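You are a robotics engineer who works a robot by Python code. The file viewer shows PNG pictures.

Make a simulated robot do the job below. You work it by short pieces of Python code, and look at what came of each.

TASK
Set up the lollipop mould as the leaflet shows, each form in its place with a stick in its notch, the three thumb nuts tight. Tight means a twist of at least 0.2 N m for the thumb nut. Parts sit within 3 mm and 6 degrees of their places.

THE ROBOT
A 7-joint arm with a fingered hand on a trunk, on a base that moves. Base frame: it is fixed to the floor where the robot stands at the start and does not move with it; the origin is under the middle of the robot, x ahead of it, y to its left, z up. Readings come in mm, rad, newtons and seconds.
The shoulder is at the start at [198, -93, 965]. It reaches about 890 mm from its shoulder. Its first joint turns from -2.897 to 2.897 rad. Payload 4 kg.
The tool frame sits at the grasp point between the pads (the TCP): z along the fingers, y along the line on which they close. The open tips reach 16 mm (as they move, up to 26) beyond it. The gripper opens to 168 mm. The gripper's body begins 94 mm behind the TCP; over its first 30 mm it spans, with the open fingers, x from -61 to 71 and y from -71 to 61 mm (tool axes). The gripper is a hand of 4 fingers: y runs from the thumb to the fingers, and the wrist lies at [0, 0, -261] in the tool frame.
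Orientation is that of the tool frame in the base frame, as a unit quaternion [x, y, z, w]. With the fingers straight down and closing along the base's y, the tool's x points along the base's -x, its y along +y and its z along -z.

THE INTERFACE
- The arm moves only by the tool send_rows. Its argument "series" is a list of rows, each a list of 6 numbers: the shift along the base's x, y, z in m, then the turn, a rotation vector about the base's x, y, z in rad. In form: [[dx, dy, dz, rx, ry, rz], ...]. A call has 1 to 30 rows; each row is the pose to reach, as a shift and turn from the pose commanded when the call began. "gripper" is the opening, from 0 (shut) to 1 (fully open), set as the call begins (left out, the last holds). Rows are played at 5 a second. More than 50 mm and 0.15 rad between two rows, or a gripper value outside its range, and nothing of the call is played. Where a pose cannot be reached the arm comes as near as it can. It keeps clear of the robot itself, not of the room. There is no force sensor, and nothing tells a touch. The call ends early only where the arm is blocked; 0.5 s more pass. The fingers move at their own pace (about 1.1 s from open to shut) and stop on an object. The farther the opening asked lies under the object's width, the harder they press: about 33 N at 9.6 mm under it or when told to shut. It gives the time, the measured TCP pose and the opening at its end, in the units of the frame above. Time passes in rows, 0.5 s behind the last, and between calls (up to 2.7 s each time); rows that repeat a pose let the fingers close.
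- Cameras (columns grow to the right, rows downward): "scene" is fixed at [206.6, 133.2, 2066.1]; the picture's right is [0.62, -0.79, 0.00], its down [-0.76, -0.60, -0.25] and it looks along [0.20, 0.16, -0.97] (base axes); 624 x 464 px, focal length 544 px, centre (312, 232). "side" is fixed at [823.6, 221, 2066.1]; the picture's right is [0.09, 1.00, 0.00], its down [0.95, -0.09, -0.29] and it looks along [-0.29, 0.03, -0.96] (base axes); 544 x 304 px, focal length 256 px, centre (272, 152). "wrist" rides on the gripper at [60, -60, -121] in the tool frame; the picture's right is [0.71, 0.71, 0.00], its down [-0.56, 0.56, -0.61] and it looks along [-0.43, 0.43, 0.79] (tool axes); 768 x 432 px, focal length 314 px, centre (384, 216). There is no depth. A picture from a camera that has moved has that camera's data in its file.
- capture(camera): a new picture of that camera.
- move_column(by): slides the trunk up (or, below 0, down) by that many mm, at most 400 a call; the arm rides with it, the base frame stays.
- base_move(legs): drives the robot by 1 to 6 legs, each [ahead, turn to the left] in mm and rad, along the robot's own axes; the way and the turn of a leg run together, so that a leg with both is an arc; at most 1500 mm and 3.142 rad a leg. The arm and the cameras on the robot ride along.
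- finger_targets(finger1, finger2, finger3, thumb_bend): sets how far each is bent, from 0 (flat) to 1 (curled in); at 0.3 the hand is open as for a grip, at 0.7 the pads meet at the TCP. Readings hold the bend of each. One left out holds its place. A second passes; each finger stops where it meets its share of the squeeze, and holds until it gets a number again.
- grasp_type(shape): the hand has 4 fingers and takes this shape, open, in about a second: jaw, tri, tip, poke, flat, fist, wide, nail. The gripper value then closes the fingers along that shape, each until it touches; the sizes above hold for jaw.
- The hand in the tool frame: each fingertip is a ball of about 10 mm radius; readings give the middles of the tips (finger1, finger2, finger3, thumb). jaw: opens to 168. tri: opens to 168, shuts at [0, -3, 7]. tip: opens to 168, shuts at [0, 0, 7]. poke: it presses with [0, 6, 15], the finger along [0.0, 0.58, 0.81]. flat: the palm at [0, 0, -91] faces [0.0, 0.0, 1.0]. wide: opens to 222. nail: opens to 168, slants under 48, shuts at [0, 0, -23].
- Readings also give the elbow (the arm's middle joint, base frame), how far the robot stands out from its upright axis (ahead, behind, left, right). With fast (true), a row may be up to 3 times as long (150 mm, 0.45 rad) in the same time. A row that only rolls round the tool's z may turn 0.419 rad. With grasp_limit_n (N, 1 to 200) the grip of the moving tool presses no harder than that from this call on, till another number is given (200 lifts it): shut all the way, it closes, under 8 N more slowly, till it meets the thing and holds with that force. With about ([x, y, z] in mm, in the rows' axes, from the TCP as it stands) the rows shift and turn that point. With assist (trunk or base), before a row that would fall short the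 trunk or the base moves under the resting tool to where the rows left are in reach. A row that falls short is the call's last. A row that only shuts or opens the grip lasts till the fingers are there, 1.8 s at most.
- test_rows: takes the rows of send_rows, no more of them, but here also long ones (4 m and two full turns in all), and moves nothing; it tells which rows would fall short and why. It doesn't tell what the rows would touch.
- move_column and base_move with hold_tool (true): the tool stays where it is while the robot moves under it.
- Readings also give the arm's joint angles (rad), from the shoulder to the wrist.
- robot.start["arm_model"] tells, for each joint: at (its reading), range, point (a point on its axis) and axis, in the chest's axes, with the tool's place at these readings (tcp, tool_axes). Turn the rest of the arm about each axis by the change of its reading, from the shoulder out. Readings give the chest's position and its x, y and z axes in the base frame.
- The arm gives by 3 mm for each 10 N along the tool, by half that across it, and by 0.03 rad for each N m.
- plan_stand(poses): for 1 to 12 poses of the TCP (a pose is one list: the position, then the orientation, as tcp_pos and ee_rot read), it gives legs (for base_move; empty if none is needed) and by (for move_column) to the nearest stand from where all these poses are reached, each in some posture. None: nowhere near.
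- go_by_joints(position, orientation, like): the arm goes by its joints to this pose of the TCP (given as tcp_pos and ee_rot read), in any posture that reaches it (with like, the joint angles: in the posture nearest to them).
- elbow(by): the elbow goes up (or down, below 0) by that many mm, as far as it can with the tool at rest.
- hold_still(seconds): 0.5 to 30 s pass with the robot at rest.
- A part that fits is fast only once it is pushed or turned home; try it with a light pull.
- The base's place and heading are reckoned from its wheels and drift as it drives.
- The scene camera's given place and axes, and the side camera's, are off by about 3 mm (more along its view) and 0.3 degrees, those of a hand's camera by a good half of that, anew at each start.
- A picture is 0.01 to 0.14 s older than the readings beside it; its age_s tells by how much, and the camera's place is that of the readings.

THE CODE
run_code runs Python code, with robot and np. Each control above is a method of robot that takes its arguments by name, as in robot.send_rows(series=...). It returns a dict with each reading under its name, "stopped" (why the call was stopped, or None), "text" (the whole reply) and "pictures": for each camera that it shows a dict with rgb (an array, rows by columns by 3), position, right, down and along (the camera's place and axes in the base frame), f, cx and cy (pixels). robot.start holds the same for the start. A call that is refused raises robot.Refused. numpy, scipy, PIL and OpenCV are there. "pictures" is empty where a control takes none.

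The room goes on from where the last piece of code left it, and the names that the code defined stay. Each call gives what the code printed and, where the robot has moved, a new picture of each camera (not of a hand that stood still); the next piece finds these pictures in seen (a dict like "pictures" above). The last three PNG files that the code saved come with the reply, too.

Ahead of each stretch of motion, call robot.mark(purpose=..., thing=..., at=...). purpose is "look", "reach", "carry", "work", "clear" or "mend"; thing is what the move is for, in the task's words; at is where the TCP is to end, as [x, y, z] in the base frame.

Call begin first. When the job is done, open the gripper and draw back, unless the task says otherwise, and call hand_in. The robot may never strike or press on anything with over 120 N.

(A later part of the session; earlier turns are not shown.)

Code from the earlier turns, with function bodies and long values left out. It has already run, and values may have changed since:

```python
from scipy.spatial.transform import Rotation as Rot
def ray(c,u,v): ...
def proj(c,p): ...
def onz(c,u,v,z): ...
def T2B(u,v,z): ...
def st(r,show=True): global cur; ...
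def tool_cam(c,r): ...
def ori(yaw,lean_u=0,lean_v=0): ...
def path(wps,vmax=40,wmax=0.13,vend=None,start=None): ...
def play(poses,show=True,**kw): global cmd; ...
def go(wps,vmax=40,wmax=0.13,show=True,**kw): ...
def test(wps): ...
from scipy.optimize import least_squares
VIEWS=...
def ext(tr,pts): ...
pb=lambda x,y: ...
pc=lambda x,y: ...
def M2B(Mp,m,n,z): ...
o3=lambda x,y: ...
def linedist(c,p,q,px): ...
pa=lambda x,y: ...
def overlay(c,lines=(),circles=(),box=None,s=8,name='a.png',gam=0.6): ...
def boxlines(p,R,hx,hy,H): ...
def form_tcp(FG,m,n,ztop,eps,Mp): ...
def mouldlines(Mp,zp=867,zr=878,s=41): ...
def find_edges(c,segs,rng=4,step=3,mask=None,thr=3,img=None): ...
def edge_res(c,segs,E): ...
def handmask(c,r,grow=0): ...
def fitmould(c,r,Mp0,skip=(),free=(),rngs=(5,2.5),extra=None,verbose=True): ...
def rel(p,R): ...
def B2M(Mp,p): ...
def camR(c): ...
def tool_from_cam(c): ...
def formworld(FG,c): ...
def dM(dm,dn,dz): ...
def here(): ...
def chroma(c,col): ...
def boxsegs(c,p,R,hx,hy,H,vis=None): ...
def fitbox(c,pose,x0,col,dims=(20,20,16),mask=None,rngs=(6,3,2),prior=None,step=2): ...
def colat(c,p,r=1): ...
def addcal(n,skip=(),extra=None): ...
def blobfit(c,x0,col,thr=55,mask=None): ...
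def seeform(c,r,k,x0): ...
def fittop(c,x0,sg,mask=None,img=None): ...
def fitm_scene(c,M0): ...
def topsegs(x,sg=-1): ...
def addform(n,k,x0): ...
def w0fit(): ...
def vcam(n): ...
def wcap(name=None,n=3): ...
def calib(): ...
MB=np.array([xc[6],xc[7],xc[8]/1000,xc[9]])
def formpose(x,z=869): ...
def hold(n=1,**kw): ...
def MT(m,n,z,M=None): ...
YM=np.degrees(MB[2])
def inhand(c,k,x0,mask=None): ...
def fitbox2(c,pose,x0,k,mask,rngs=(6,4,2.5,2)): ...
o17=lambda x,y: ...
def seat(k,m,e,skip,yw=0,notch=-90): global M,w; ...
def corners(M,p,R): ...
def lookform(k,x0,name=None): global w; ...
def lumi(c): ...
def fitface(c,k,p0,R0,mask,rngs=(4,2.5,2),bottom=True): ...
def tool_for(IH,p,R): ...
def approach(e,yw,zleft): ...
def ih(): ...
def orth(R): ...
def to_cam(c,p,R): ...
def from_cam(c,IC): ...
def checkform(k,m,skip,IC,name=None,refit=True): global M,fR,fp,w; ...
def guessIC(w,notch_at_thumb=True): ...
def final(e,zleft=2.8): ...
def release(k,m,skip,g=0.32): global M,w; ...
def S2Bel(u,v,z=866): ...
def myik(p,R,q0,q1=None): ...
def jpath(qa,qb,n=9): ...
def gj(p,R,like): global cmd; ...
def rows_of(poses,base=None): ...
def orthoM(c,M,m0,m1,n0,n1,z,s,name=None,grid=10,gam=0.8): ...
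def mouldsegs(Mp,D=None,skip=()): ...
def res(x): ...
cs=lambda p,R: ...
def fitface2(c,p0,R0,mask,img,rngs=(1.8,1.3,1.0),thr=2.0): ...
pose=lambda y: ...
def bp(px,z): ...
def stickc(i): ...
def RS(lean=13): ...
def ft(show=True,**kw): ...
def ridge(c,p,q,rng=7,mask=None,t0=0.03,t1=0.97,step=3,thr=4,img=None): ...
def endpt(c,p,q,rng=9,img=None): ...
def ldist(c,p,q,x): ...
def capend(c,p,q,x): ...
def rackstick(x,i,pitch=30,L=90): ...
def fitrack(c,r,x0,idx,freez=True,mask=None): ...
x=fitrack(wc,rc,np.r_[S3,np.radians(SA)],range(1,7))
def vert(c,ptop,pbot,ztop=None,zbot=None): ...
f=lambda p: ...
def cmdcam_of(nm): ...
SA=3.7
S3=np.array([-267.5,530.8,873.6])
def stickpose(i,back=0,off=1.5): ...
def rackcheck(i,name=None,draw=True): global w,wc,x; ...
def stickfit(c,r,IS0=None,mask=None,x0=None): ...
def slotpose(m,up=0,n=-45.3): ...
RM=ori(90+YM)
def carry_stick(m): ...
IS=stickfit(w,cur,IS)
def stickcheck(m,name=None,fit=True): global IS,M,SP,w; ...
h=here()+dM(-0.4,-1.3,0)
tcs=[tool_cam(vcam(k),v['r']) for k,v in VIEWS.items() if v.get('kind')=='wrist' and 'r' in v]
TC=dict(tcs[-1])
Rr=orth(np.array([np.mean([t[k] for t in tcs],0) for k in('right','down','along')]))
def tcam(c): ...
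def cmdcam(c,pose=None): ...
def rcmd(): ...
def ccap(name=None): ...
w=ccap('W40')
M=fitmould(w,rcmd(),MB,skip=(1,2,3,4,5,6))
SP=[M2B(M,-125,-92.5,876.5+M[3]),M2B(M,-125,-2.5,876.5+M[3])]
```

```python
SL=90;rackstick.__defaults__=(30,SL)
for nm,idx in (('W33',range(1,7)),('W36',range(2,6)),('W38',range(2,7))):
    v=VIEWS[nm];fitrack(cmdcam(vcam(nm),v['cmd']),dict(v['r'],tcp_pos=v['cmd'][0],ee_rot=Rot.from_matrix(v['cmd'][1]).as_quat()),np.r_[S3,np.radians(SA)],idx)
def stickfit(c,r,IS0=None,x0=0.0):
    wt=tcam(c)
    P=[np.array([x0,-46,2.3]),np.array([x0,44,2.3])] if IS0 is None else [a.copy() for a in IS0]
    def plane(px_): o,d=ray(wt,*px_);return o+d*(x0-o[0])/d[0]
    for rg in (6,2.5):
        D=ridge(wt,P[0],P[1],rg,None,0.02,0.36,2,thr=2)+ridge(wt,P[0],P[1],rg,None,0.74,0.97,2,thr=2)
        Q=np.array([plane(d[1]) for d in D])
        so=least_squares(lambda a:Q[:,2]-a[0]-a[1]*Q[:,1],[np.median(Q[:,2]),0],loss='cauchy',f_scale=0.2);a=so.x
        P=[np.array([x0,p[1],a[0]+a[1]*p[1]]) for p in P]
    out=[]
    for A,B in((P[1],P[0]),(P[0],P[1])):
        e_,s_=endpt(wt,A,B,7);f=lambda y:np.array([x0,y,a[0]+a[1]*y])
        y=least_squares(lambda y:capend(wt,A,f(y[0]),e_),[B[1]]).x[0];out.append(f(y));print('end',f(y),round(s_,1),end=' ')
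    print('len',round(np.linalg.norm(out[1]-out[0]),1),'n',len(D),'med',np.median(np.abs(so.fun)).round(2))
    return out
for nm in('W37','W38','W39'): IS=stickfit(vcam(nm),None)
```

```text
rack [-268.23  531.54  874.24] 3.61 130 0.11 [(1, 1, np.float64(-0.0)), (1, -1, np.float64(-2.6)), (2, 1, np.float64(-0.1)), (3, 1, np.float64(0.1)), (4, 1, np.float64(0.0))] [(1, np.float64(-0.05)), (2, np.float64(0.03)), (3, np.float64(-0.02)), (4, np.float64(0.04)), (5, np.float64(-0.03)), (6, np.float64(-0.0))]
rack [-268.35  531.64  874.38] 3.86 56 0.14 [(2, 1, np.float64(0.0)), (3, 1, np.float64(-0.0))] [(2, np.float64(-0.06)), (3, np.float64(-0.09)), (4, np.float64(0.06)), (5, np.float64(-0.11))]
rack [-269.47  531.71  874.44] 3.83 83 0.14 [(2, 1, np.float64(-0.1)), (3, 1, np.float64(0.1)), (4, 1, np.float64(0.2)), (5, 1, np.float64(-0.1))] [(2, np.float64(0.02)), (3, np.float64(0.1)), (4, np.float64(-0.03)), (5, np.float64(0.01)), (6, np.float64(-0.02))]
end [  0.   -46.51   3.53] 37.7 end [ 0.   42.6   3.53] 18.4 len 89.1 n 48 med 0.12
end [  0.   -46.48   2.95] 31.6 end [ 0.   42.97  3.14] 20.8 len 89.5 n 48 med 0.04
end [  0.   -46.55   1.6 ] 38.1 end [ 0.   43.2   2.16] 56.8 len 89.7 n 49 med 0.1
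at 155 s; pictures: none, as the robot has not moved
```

```python
SA=3.75;SD=np.array([np.cos(np.radians(SA)),np.sin(np.radians(SA)),0]);SN=np.array([-SD[1],SD[0],0])
S3=np.array([-268.3,531.7,873.9])
def to_rack(i):
    h=here();sp=stickpose(i)
    robot.mark(purpose='reach',thing='stick',at=T2B(*sp).round().tolist())
    ps=path([(h+[0,0,22],cmd[1]),(h+[-12,14,56],ori(91)),((min(h[0]-110,400),540,960),ori(106)),((190,578,965),ori(134)),((-60,(sp[1]+570)/2,960),ori(166)),(stickpose(i,55)+[35,0,0],ori(181)),(stickpose(i,20),RS())],46,0.13)
    ps=ps[:-1]+[(T2B(*stickpose(i,b)),RS()) for b in (19,11,4,0)]
    play(ps)
def rackcheck(i,name=None,draw=True):
    global w,x
    w=ccap(name)
    x=fitrack(w,rcmd(),np.r_[S3,np.radians(SA)],range(i,7),freez=False)
    p,q=rackstick(x,i);a,b=cmd[1].T@(p-cmd[0]),cmd[1].T@(q-cmd[0]);print('stick in tool',a,b)
    if draw: overlay(w,[list(rackstick(x,j)) for j in range(i,7)],[],(240,70,480,290),4,'a.png',gam=0.7)
    return (a+b)/2
to_rack(2)
c_=rackcheck(2)
```

```text
t 160.1 stop None | tcpT [-268.4   502.54  877.7 ] z [-0.01  0.05 -1.  ] y [-1.   -0.06  0.  ] gap 112.5
  q [-1.51  0.24  0.54  1.8   0.05  0.77 -0.77] bend [0.68, 1.0, 0.68, 0.04] tips [[14.4, 0.6, 6.1], [-0.1, -22.9, -52.2], [-14.0, -0.1, 5.5], [0.1, -124.4, -13.6]] trunk [-588.0, 2.0] base [204.5, -23.0, 0.513]
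rack [-268.83  530.73  873.9 ] 3.97 93 0.15 [(2, 1, np.float64(-0.0)), (2, -1, np.float64(-2.7)), (3, 1, np.float64(0.4)), (4, 1, np.float64(-0.0))] [(2, np.float64(-0.07)), (3, np.float64(0.17)), (4, np.float64(0.07)), (5, np.float64(0.06)), (6, np.float64(0.11))]
stick in tool [ 1.1  43.98  2.94] [  0.76 -46.02   2.96]
at 160 s; pictures: scene, wrist, side, a.png
```

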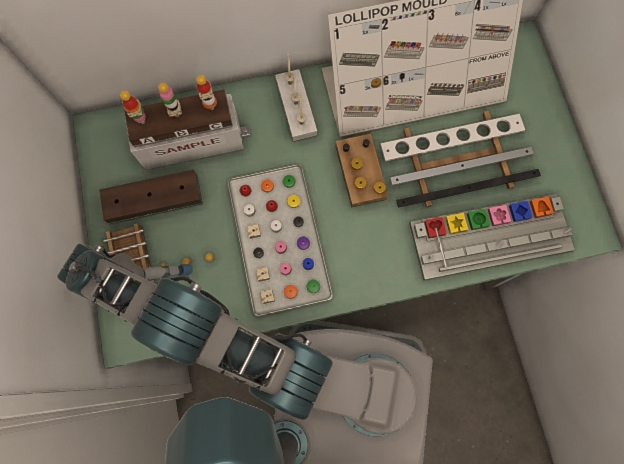

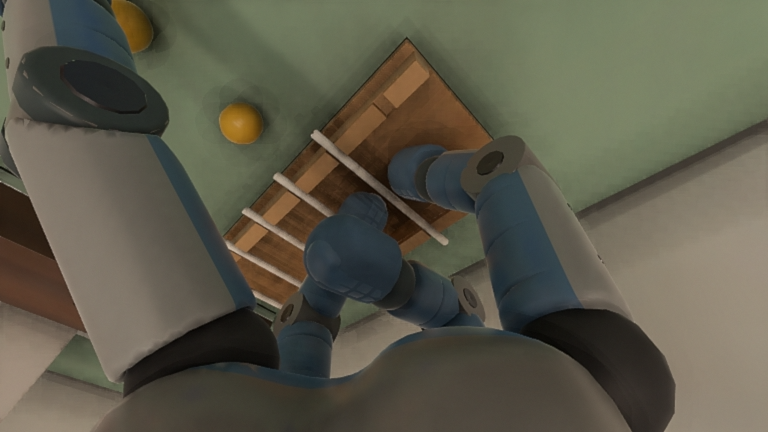

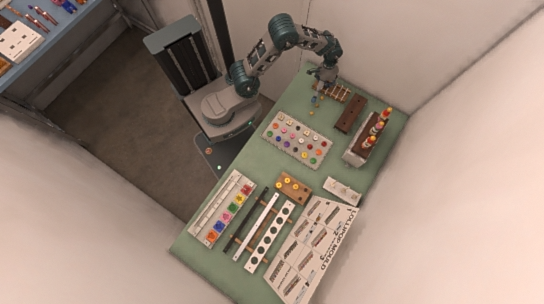

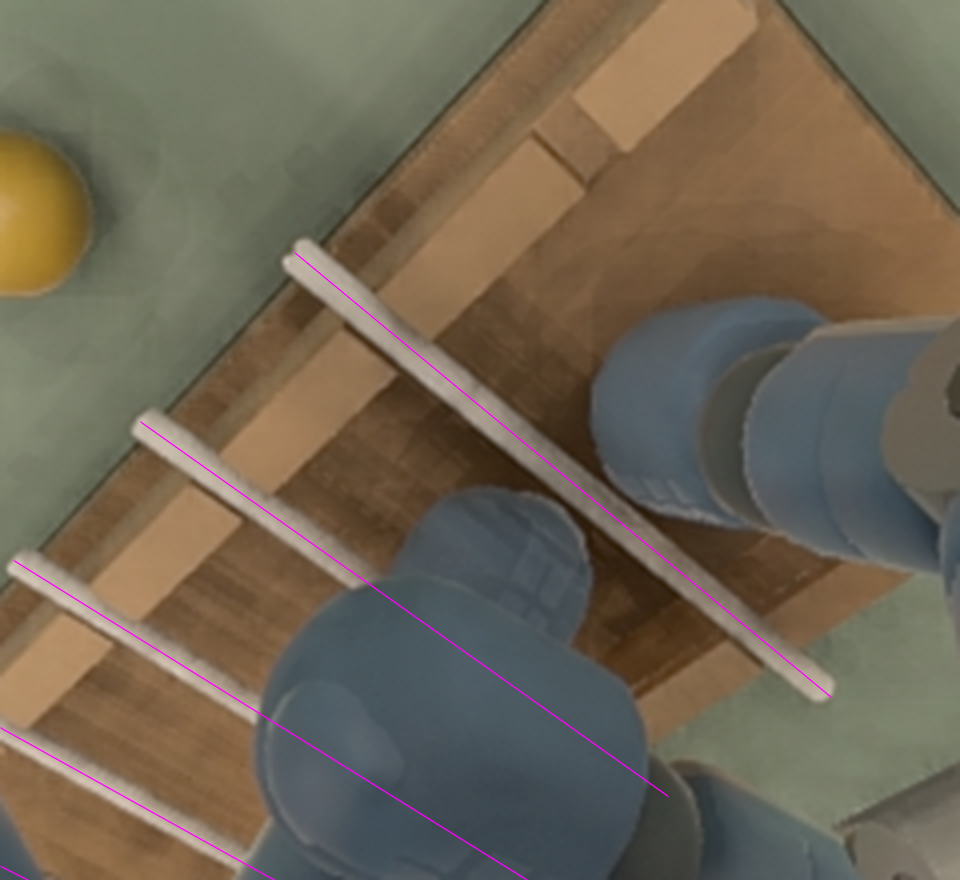

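```python
def pinch(b1=0.706,b3=0.706):
    global w,IS
    ft(finger1=b1,finger3=b3)
    w=ccap();IS=stickfit(w,cur)
    overlay(w,[],[],(280,100,480,270),5,'a.png',gam=0.6)
pinch(0.705,0.707)
```

```text
t 161.2 stop None | tcpT [-267.99  501.58  878.4 ] z [-0.01  0.05 -1.  ] y [-1.   -0.06  0.  ] gap 112.5
  q [-1.51  0.24  0.54  1.8   0.05  0.77 -0.77] bend [0.7, 1.0, 0.69, 0.03] tips [[9.3, 0.3, 7.4], [-0.1, -22.9, -52.2], [-10.1, 0.7, 7.9], [0.1, -124.4, -13.6]] trunk [-588.0, 2.0] base [204.5, -23.0, 0.513]
end [  0.   -45.59   3.58] 36.3 end [ 0.   43.28  4.14] 20.3 len 88.9 n 48 med 0.1
at 161 s; pictures: scene, wrist, side, a.png
```

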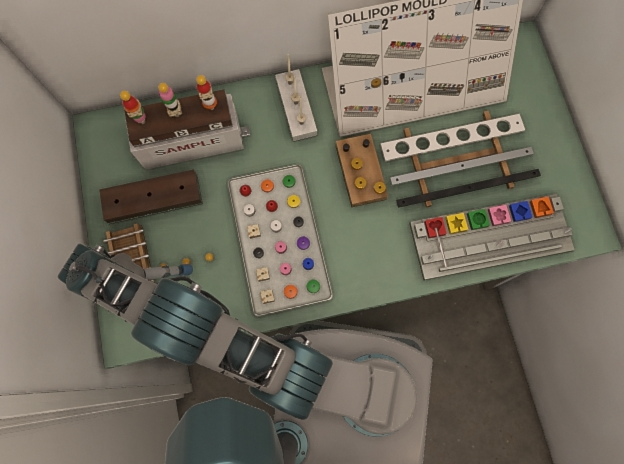

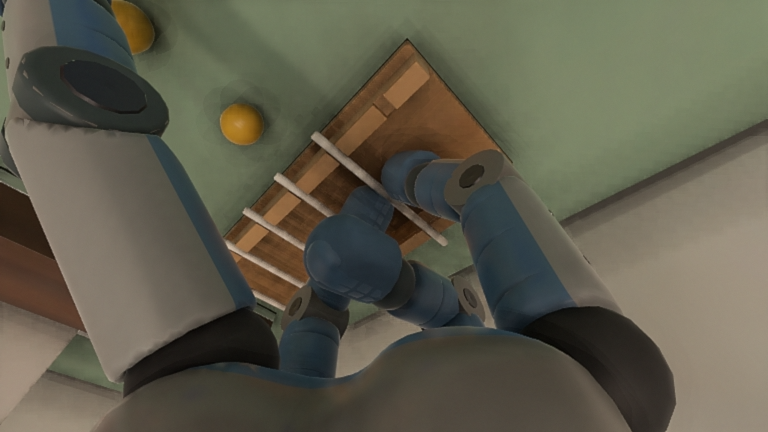

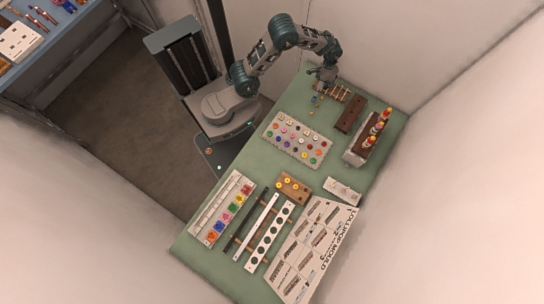

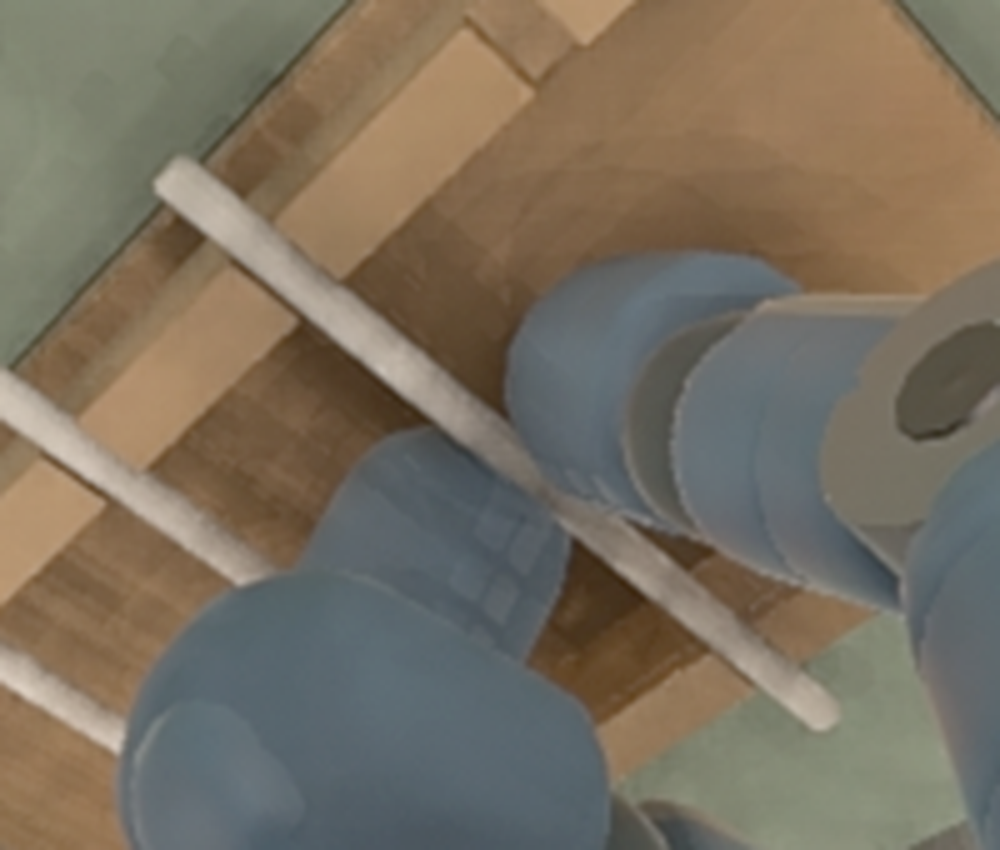

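```python
def slotpose(m,up=0,n=-46.5): return MT(m,n,876.5+2.3+up)
def carry_stick(m):
    hv=slotpose(m,12);h=here()
    robot.mark(purpose='carry',thing='stick',at=T2B(*slotpose(m,2)).round().tolist())
    pre=[(T2B(*(h+[0,0,d])),cmd[1]) for d in(3,10)]
    ps=path([(h+[3,0,28],cmd[1]),(h+[45,(555-h[1])*0.2,62],ori(181)),((-40,(h[1]+575)/2,962),ori(164)),((190,578,965),ori(132)),((min(hv[0]-110,420),535,958),ori(103)),(hv+[-42,30,54],ori(93)),(hv+[-4,3,24],ori(90+YM+0.5)),(hv,RM)],44,0.13,start=pre[-1])
    play(pre+ps)
def stickcheck(m,name=None,fit=True):
    global w,M,IS,SP
    w=ccap(name);M=fitmould(w,rcmd(),MB,skip=(1,2,3,4,5,6))
    if fit: IS=stickfit(w,cur,IS)
    SP=[cmd[0]+cmd[1]@p for p in IS];E=np.array([B2M(M,p)-[m,0,876.5] for p in SP]);print(E)
    overlay(w,[s[:2] for s in mouldsegs(M)]+[SP],[],(260,70,520,290),4);return E
carry_stick(-75)
E=stickcheck(-75)
```

```text
t 166.5 stop None | tcpT [468.1  443.73 891.9 ] z [-0.  0. -1.] y [0.02 1.   0.  ] gap 112.3
  q [-0.29  1.12  0.17  2.31 -0.    0.66 -1.17] bend [0.7, 1.0, 0.7, 0.03] tips [[8.8, 0.3, 5.8], [-0.1, -22.9, -52.2], [-8.8, 0.6, 6.8], [0.1, -124.4, -13.6]] trunk [-588.0, 2.0] base [204.5, -23.0, 0.513]
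mould [543.02 486.36] deg -1.17 dz -0.24 {} n 540 med 0.28
end [  0.   -45.23   2.02] 38.4 end [ 0.   43.26  2.43] 26.8 len 88.5 n 48 med 0.11
[[  0.77 -90.66  12.53]
 [  0.82  -2.17  12.11]]
at 166 s; pictures: scene, wrist, side, a.png
```

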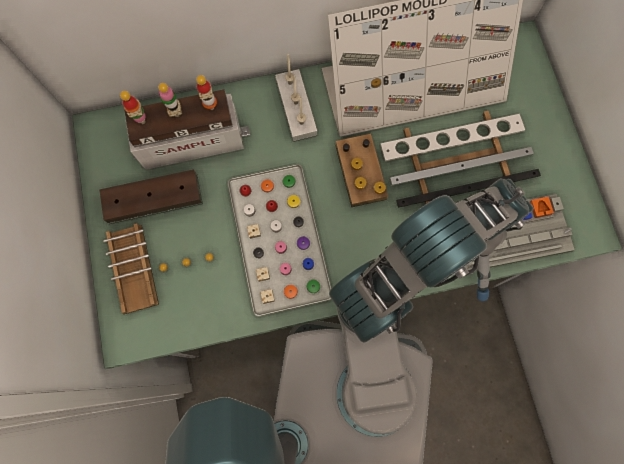

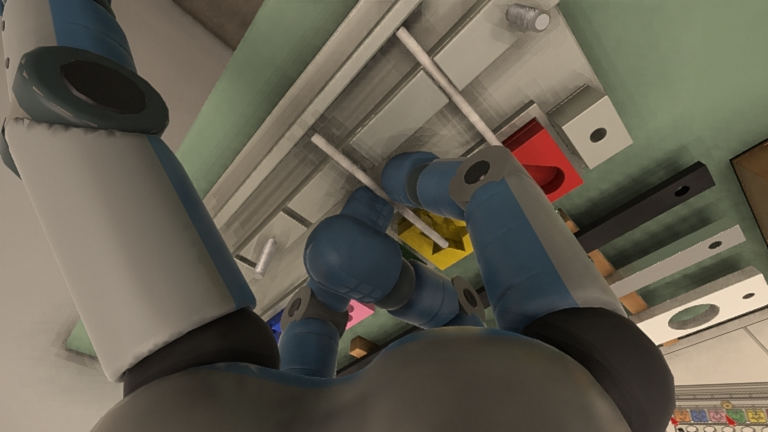

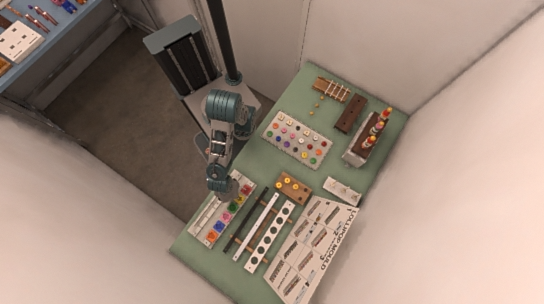

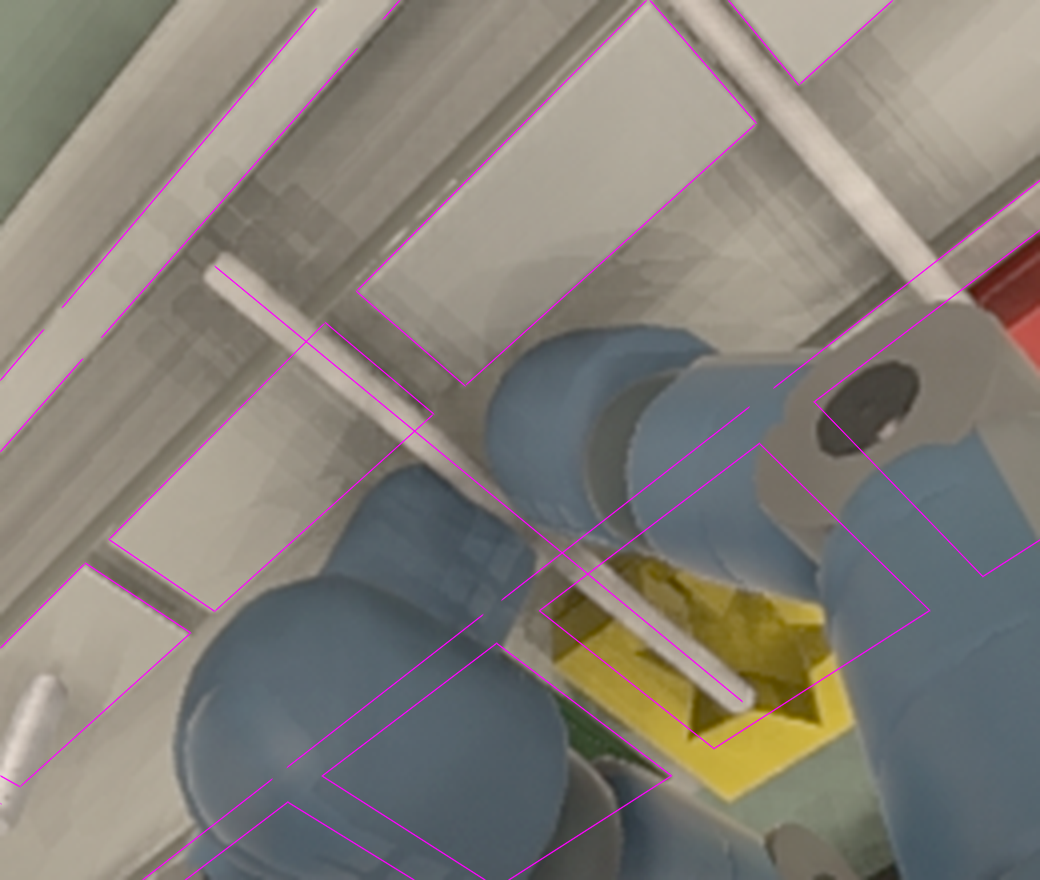

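```python
def laystick(E,m):
    global w,M
    e=E.mean(0);yw=np.degrees(np.arctan2(E[0,0]-E[1,0],90))
    zt=B2M(M,cmd[0])[2];dz=min(e[2]-0.3,zt-879.0)
    h=here()+dM(-e[0],-47.4-e[1],0);R=Rot.from_rotvec([0,0,-np.radians(yw)]).as_matrix()@cmd[1]
    print('shift',-e[0],-47.4-e[1],-dz,'yaw',yw)
    go([(h+[0,0,-dz*0.4],R),(h+[0,0,-dz],R)],vmax=8)
def letgo(m):
    global w,M
    robot.mark(purpose='clear',thing='stick',at=T2B(*(here()+[0,0,50])).round().tolist())
    ft(finger1=0.682,finger3=0.684)
    w=ccap();M=fitmould(w,rcmd(),MB,skip=(1,2,3,4,5,6))
    SP=[M2B(M,m,-92.5,876+M[3]),M2B(M,m,-2.5,876+M[3])]
    overlay(w,[s[:2] for s in mouldsegs(M)]+[SP],[],(260,70,520,290),4,'b.png')
laystick(E,-75)
E=stickcheck(-75)
if abs(E[:,0]).max()<1.3 and E[:,2].max()<2.5 and -93.5<E[0,1]<-90.5: letgo(-75)
```

```text
shift -0.7972622759399215 -0.9867537166196243 -12.020327036014589 yaw -0.030739783915634946
t 167.6 stop None | tcpT [468.78 442.61 879.9 ] z [ 0.  0. -1.] y [0.02 1.   0.  ] gap 112.4
  q [-0.29  1.11  0.2   2.32 -0.    0.62 -1.17] bend [0.7, 1.0, 0.7, 0.03] tips [[9.7, 0.0, 6.6], [-0.1, -22.9, -52.2], [-8.8, 0.6, 6.8], [0.1, -124.4, -13.6]] trunk [-588.0, 2.0] base [204.5, -23.0, 0.513]
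mould [543.   485.58] deg -1.24 dz -0.42 {} n 515 med 0.24
end [  0.   -45.02   2.1 ] 32.7 end [ 0.   44.21  3.06] 23.8 len 89.2 n 42 med 0.29
[[  0.11 -90.73   0.6 ]
 [  0.    -1.5   -0.35]]
t 168.9 stop None | tcpT [469.54 441.68 880.2 ] z [ 0.01  0.   -1.  ] y [0.02 1.   0.  ] gap 112.9
  q [-0.29  1.11  0.2   2.32  0.    0.61 -1.17] bend [0.69, 1.0, 0.67, 0.03] tips [[12.5, 1.0, 8.4], [-0.1, -22.9, -52.2], [-15.1, -0.5, 7.9], [0.1, -124.4, -13.6]] trunk [-588.0, 2.0] base [204.5, -23.0, 0.513]
mould [545.09 485.95] deg -1.17 dz -1.37 {} n 437 med 0.19
at 169 s; pictures: scene, wrist, side, a.png, b.png
```

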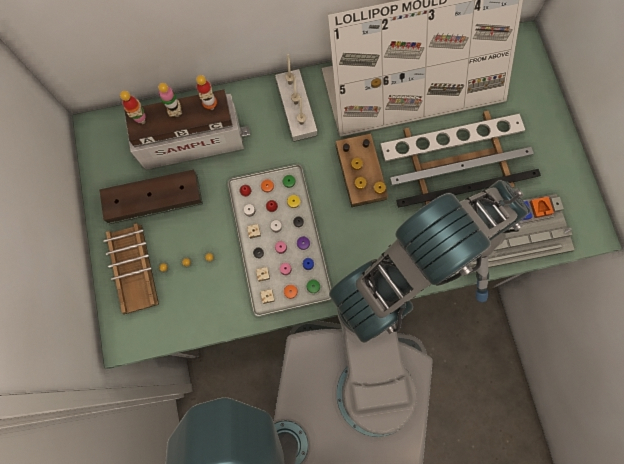

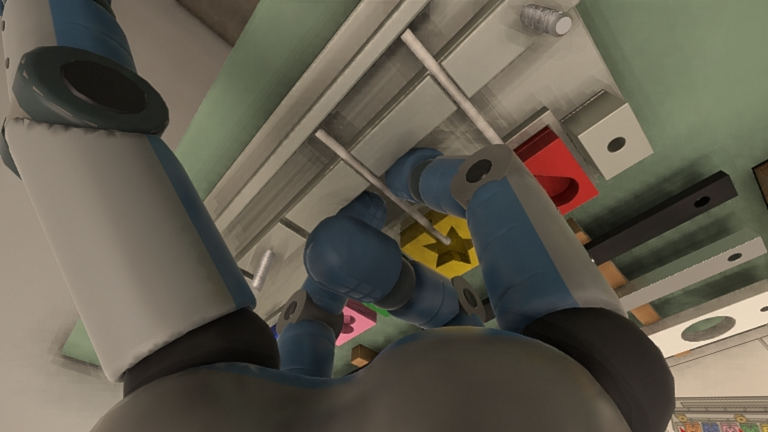

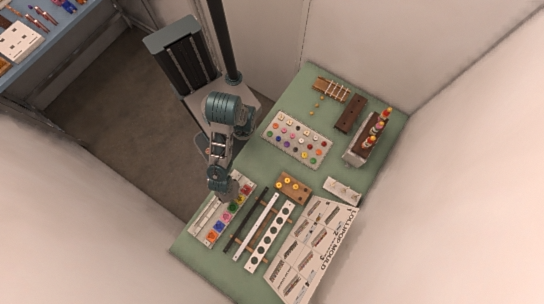

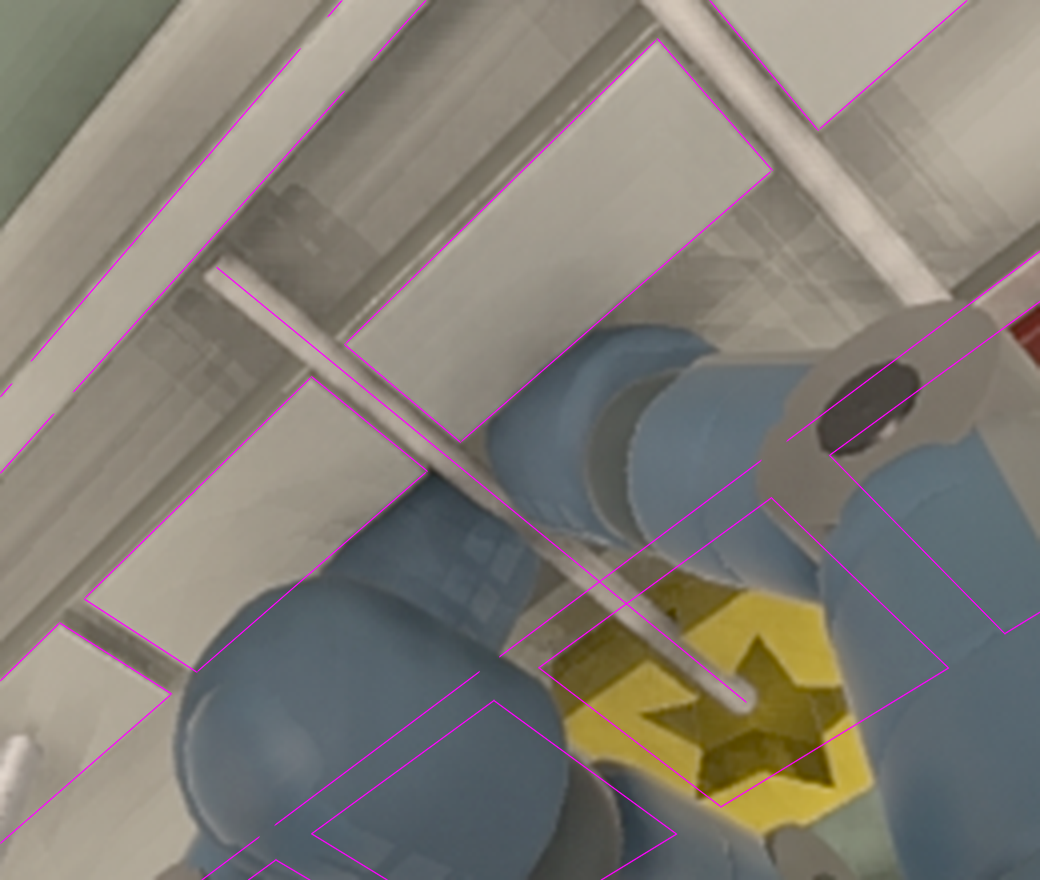

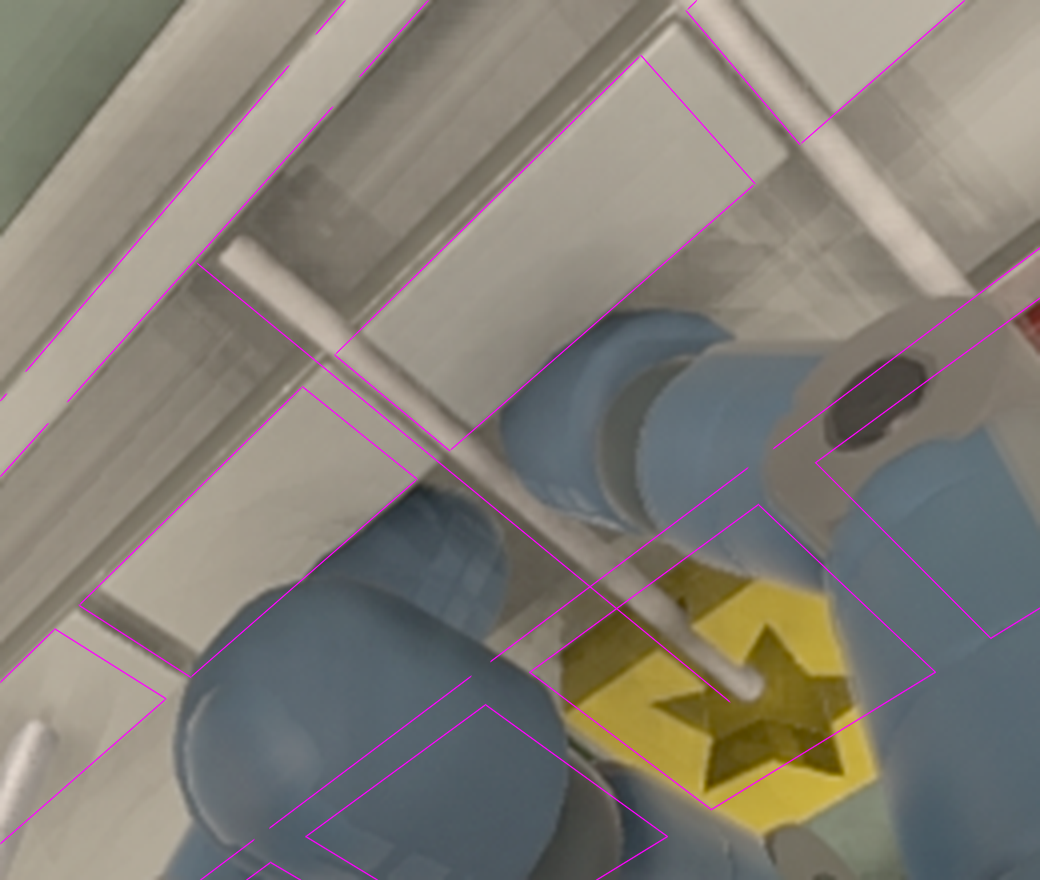

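```python
M=fitmould(w,rcmd(),np.array([541.8,485.5,np.radians(-1.2),-1.0]),skip=(1,2,3,4,5,6),rngs=(3,2))
def lying(c,M,m,t1=0.97):
    "ends of a stick that lies in notch m"
    P=[M2B(M,m,-92,876+M[3]),M2B(M,m,-2.5,876+M[3])]
    D=ridge(c,P[0],P[1],3,handmask(c,rcmd(),-3),0.02,t1,2,thr=2);Q=np.array([B2M(M,onz(c,*d[1],876+M[3])) for d in D])
    a=least_squares(lambda a:Q[:,0]-a[0]-a[1]*(Q[:,1]+47),[m,0],loss='cauchy',f_scale=0.2).x
    f=lambda n:M2B(M,a[0]+a[1]*(n+47),n,876+M[3]);out=[]
    for n0,n1 in((-2.5,-91.5),(-91.5,-2.5)):
        u_=proj(c,f(n1))
        if not(12<u_[0]<755 and 12<u_[1]<420): out.append(np.nan);continue
        e_,s_=endpt(c,f(n0),f(n1),5);out.append(least_squares(lambda n:capend(c,f(n0),f(n[0]),e_),[n1]).x[0])
    print('stick',m,'m err %.2f yaw %.2f ends'%(a[0]-m,np.degrees(a[1])),np.round(out,1),len(D));return [f(-92.5),f(-2.5)]
L1=lying(w,M,-75);L2=lying(w,M,-125,0.5)
overlay(w,[s[:2] for s in mouldsegs(M)]+[L1,L2],[],(260,10,560,290),4,'b.png')
```

```text
mould [540.84 486.04] deg -1.16 dz -1.38 {} n 521 med 0.18
stick -75 m err 0.65 yaw -0.31 ends [-91.   -2.3] 67
stick -125 m err -0.18 yaw -0.25 ends [-91.7  -4.9] 48
at 169 s; pictures: b.png
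```

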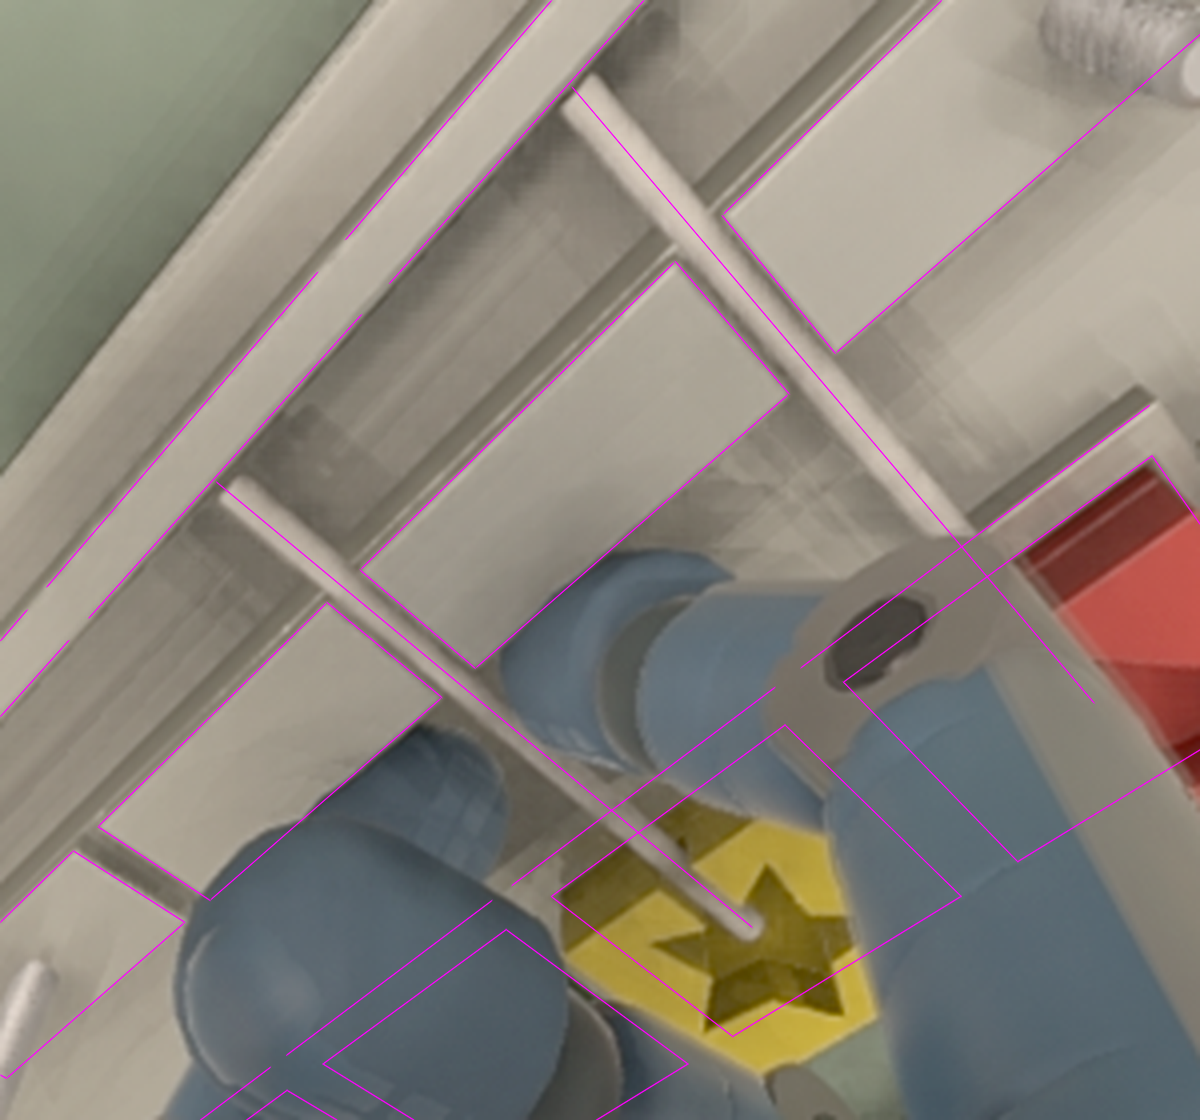

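```python
stickpose.__defaults__=(0,4.2)
S3=np.array([-268.6,531.2,873.9])
to_rack(3)
c_=rackcheck(3)
```

```text
t 174.3 stop None | tcpT [-273.2  530.4  877. ] z [-0.    0.06 -1.  ] y [-1.   -0.07 -0.  ] gap 112.9
  q [-1.46  0.21  0.6   1.69  0.06  0.81 -0.8 ] bend [0.68, 1.0, 0.68, 0.03] tips [[14.7, 0.1, 7.1], [-0.1, -22.9, -52.2], [-13.9, 0.2, 7.7], [-0.2, -125.1, -15.2]] trunk [-588.0, 2.0] base [204.5, -23.0, 0.513]
rack [-268.86  531.08  873.9 ] 3.7 91 0.21 [(3, 1, np.float64(0.3)), (3, -1, np.float64(-1.5)), (4, 1, np.float64(-0.0)), (5, 1, np.float64(-0.1))] [(3, np.float64(-0.1)), (4, np.float64(0.08)), (5, np.float64(0.09)), (6, np.float64(0.24))]
stick in tool [ 0.06 41.07  3.  ] [  0.14 -48.93   2.99]
at 174 s; pictures: scene, wrist, side, a.png
```

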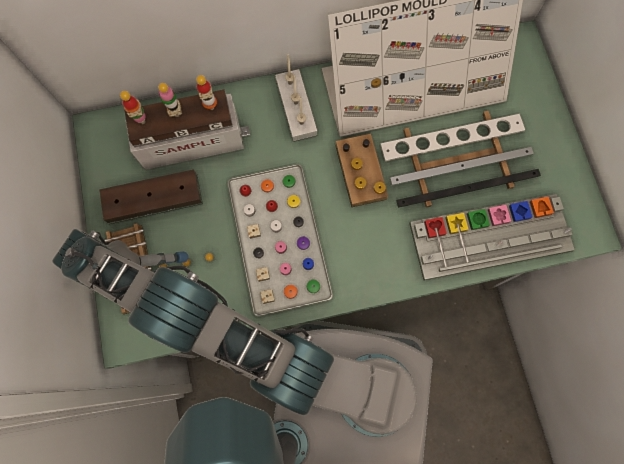

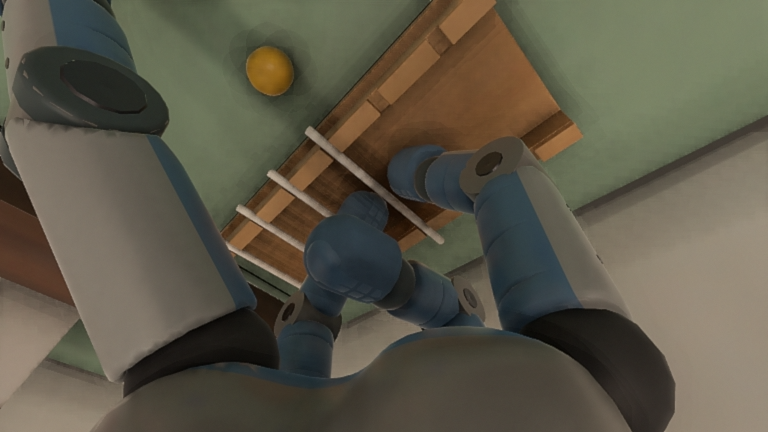

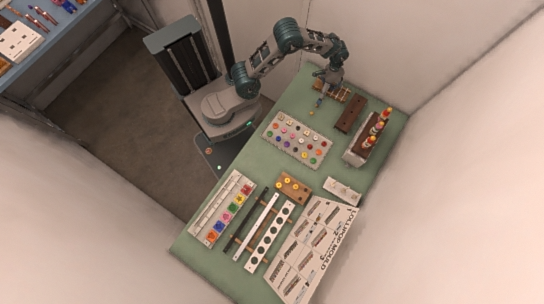

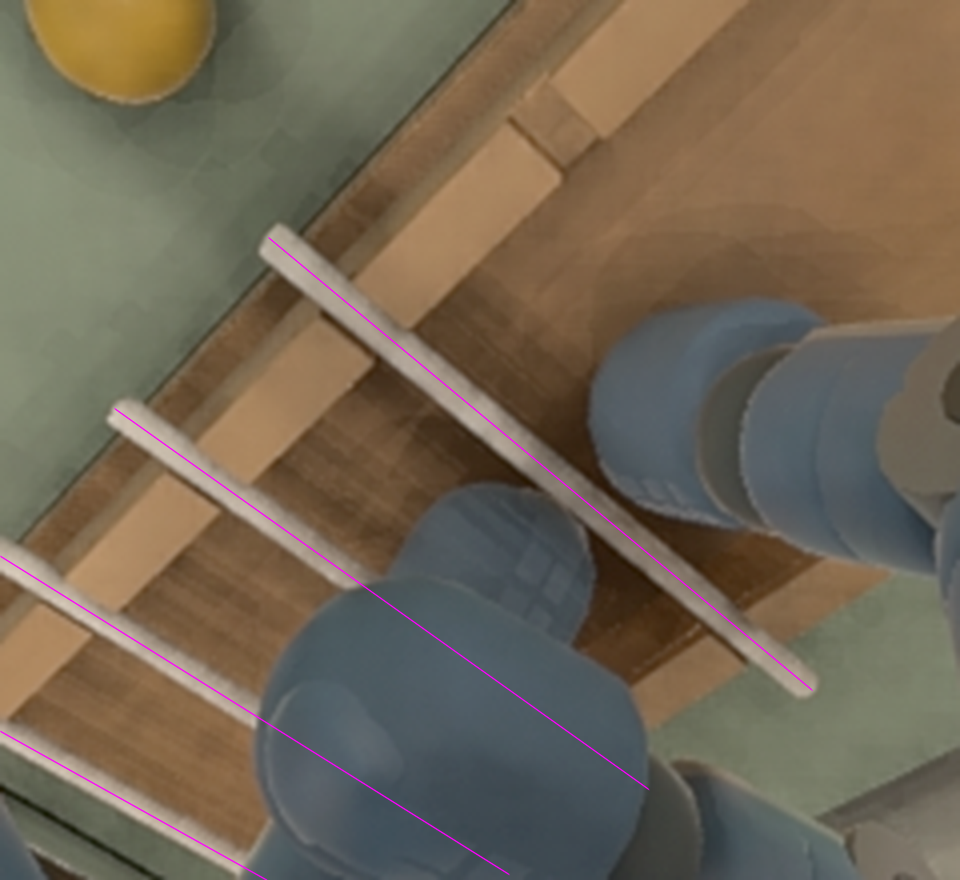

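```python
slotpose.__defaults__=(0,-44.3)
def held(): 
    t=cur['fingertips'];return t[0][0]-t[2][0]>18.2 and 1<(IS[0][2]+IS[1][2])/2<5.2
pinch()
if held():
    carry_stick(-25)
    E=stickcheck(-25)
```

```text
t 175.6 stop None | tcpT [-272.77  530.5   876.8 ] z [ 0.    0.05 -1.  ] y [-1.   -0.07 -0.01] gap 112.9
  q [-1.46  0.21  0.6   1.69  0.06  0.81 -0.81] bend [0.7, 1.0, 0.7, 0.03] tips [[9.9, -0.5, 6.9], [-0.1, -22.9, -52.2], [-9.5, 0.4, 7.8], [-0.2, -125.1, -15.2]] trunk [-588.0, 2.0] base [204.5, -23.0, 0.513]
end [  0.   -47.97   3.26] 34.5 end [ 0.   41.16  2.56] 25.5 len 89.1 n 49 med 0.11
t 181.0 stop None | tcpT [517.15 443.52 888.1 ] z [-0.  0. -1.] y [0.02 1.   0.  ] gap 112.8
  q [-0.24  1.1   0.29  2.15 -0.    0.71 -1.21] bend [0.7, 1.0, 0.7, 0.03] tips [[8.8, -0.4, 6.1], [-0.1, -22.9, -52.2], [-9.5, 0.4, 7.8], [-0.2, -125.1, -15.2]] trunk [-588.0, 2.0] base [204.5, -23.0, 0.513]
mould [544.36 485.78] deg -1.30 dz 1.37 {} n 612 med 0.24
end [  0.   -47.71   1.22] 43.7 end [ 0.   41.17  0.94] 61.3 len 88.9 n 49 med 0.06
[[ -0.38 -90.47  11.71]
 [ -0.53  -1.59  11.98]]
at 181 s; pictures: scene, wrist, side, a.png
```

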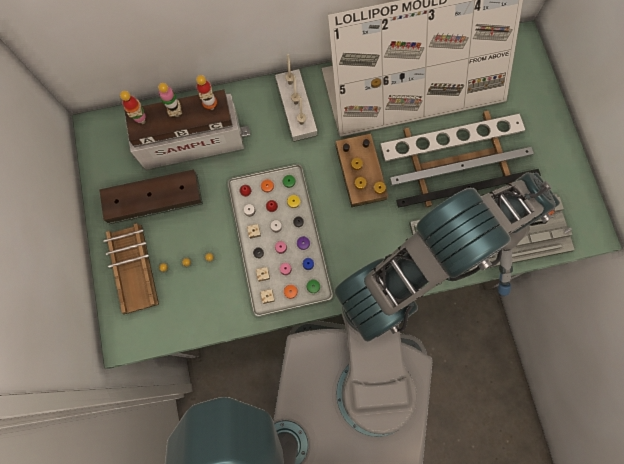

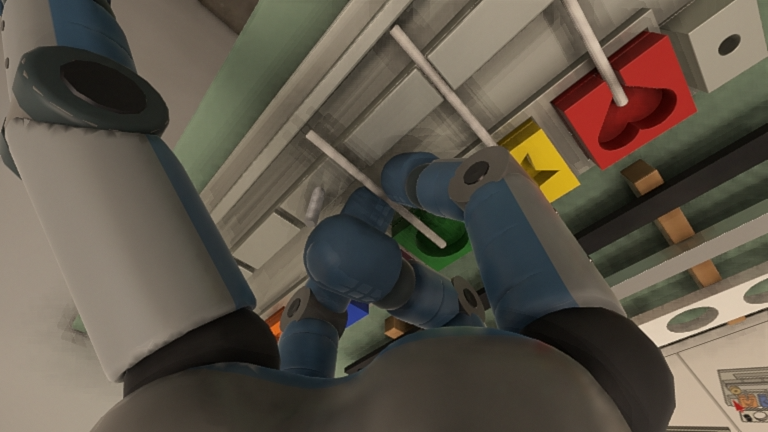

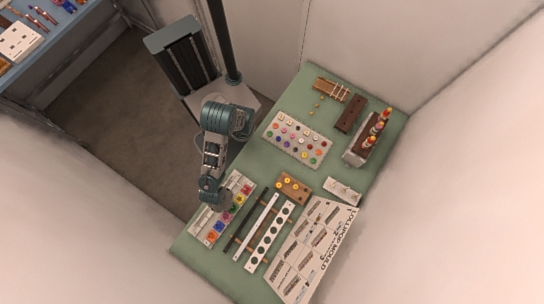

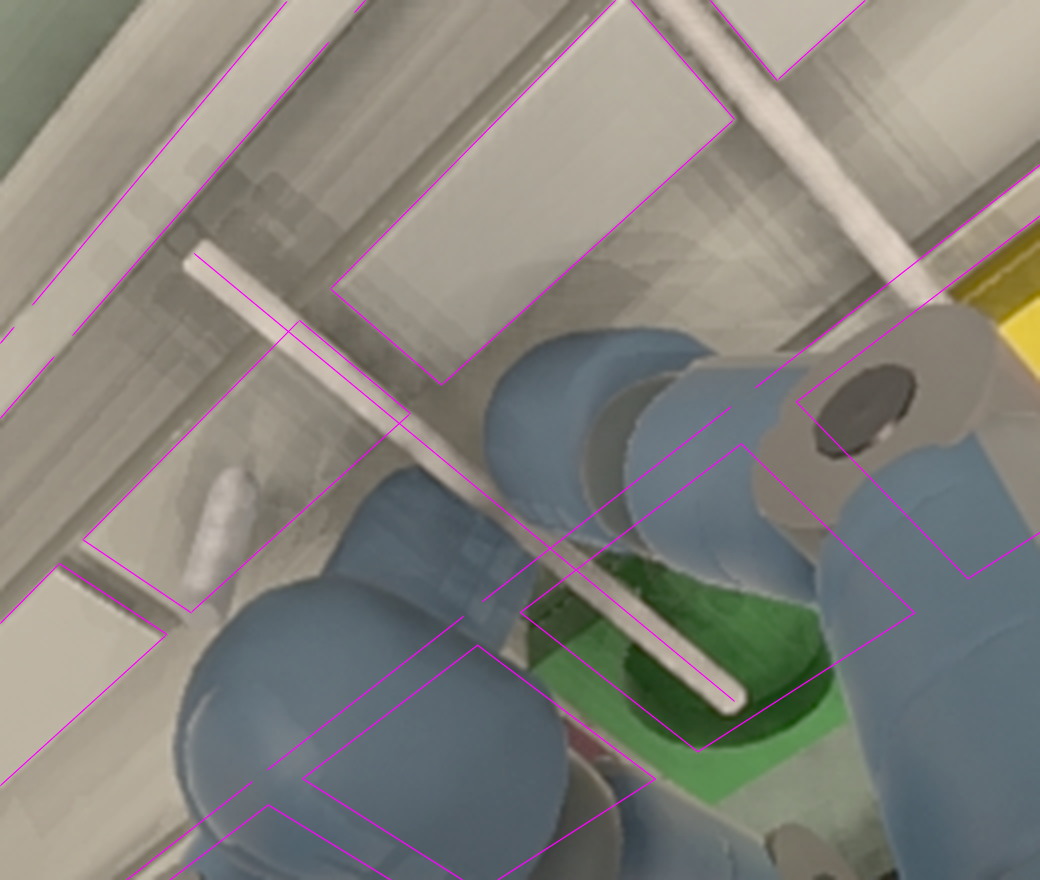

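```python
def laystick(E,m):
    e=E.mean(0);yw=np.degrees(np.arctan2(E[0,0]-E[1,0],90))
    zt=B2M(M,cmd[0])[2];dz=min(e[2]-0.3,zt-879.8)
    h=here()+dM(-e[0],-47.4-e[1],0);R=Rot.from_rotvec([0,0,-np.radians(yw)]).as_matrix()@cmd[1]
    print('shift',-e[0],-47.4-e[1],-dz,'yaw',yw)
    go([(h+[0,0,-dz*0.4],R),(h+[0,0,-dz],R)],vmax=8)
def letgo(m):
    global w,M
    robot.mark(purpose='clear',thing='stick',at=T2B(*(here()+[0,0,50])).round().tolist())
    ft(finger1=0.682,finger3=0.684)
    w=ccap();M=fitmould(w,rcmd(),M,skip=(1,2,3,4,5,6),rngs=(3.5,2))
    L=[lying(w,M,m),lying(w,M,m-50,0.5)]
    overlay(w,[s[:2] for s in mouldsegs(M)]+L,[],(260,10,560,290),4,'b.png')
def lay(E,m):
    laystick(E,m);E=stickcheck(m)
    if abs(E[:,0]).max()<1.5 and E[:,2].max()<3.8 and -93.0<E[0,1]<-90.5: letgo(m)
lay(E,-25)
```

```text
shift 0.45490229534097004 -1.3686109373813835 -9.628654896166609 yaw 0.09639243364806682
t 181.9 stop None | tcpT [517.52 442.91 880.2 ] z [-0. -0. -1.] y [ 0.02  1.   -0.  ] gap 112.8
  q [-0.24  1.1   0.31  2.15  0.    0.68 -1.21] bend [0.7, 1.0, 0.7, 0.03] tips [[8.8, -0.4, 6.1], [-0.1, -22.9, -52.2], [-9.1, 0.0, 5.5], [-0.2, -125.1, -15.2]] trunk [-588.0, 2.0] base [204.5, -23.0, 0.513]
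mould [544.23 485.83] deg -1.40 dz 1.16 {} n 579 med 0.25
end [  0.   -47.45   0.47] 46.7 end [ 0.   40.81  1.54] 43.7 len 88.3 n 49 med 0.1
[[  0.29 -91.66   3.05]
 [  0.14  -3.4    1.97]]
t 182.8 stop None | tcpT [517.73 442.82 880.3 ] z [ 0. -0. -1.] y [ 0.02  1.   -0.  ] gap 112.9
  q [-0.24  1.1   0.31  2.15  0.    0.68 -1.21] bend [0.68, 1.0, 0.68, 0.03] tips [[14.9, -0.3, 5.5], [-0.1, -22.9, -52.2], [-14.8, -0.1, 6.2], [-0.2, -125.1, -15.2]] trunk [-588.0, 2.0] base [204.5, -23.0, 0.513]
mould [543.94 485.87] deg -1.40 dz 1.48 {} n 571 med 0.2
stick -25 m err 0.55 yaw 0.45 ends [-91.6  -2.3] 82
stick -75 m err -0.13 yaw 0.04 ends [-91.3  -4.3] 48
at 183 s; pictures: scene, wrist, side, a.png, b.png
```

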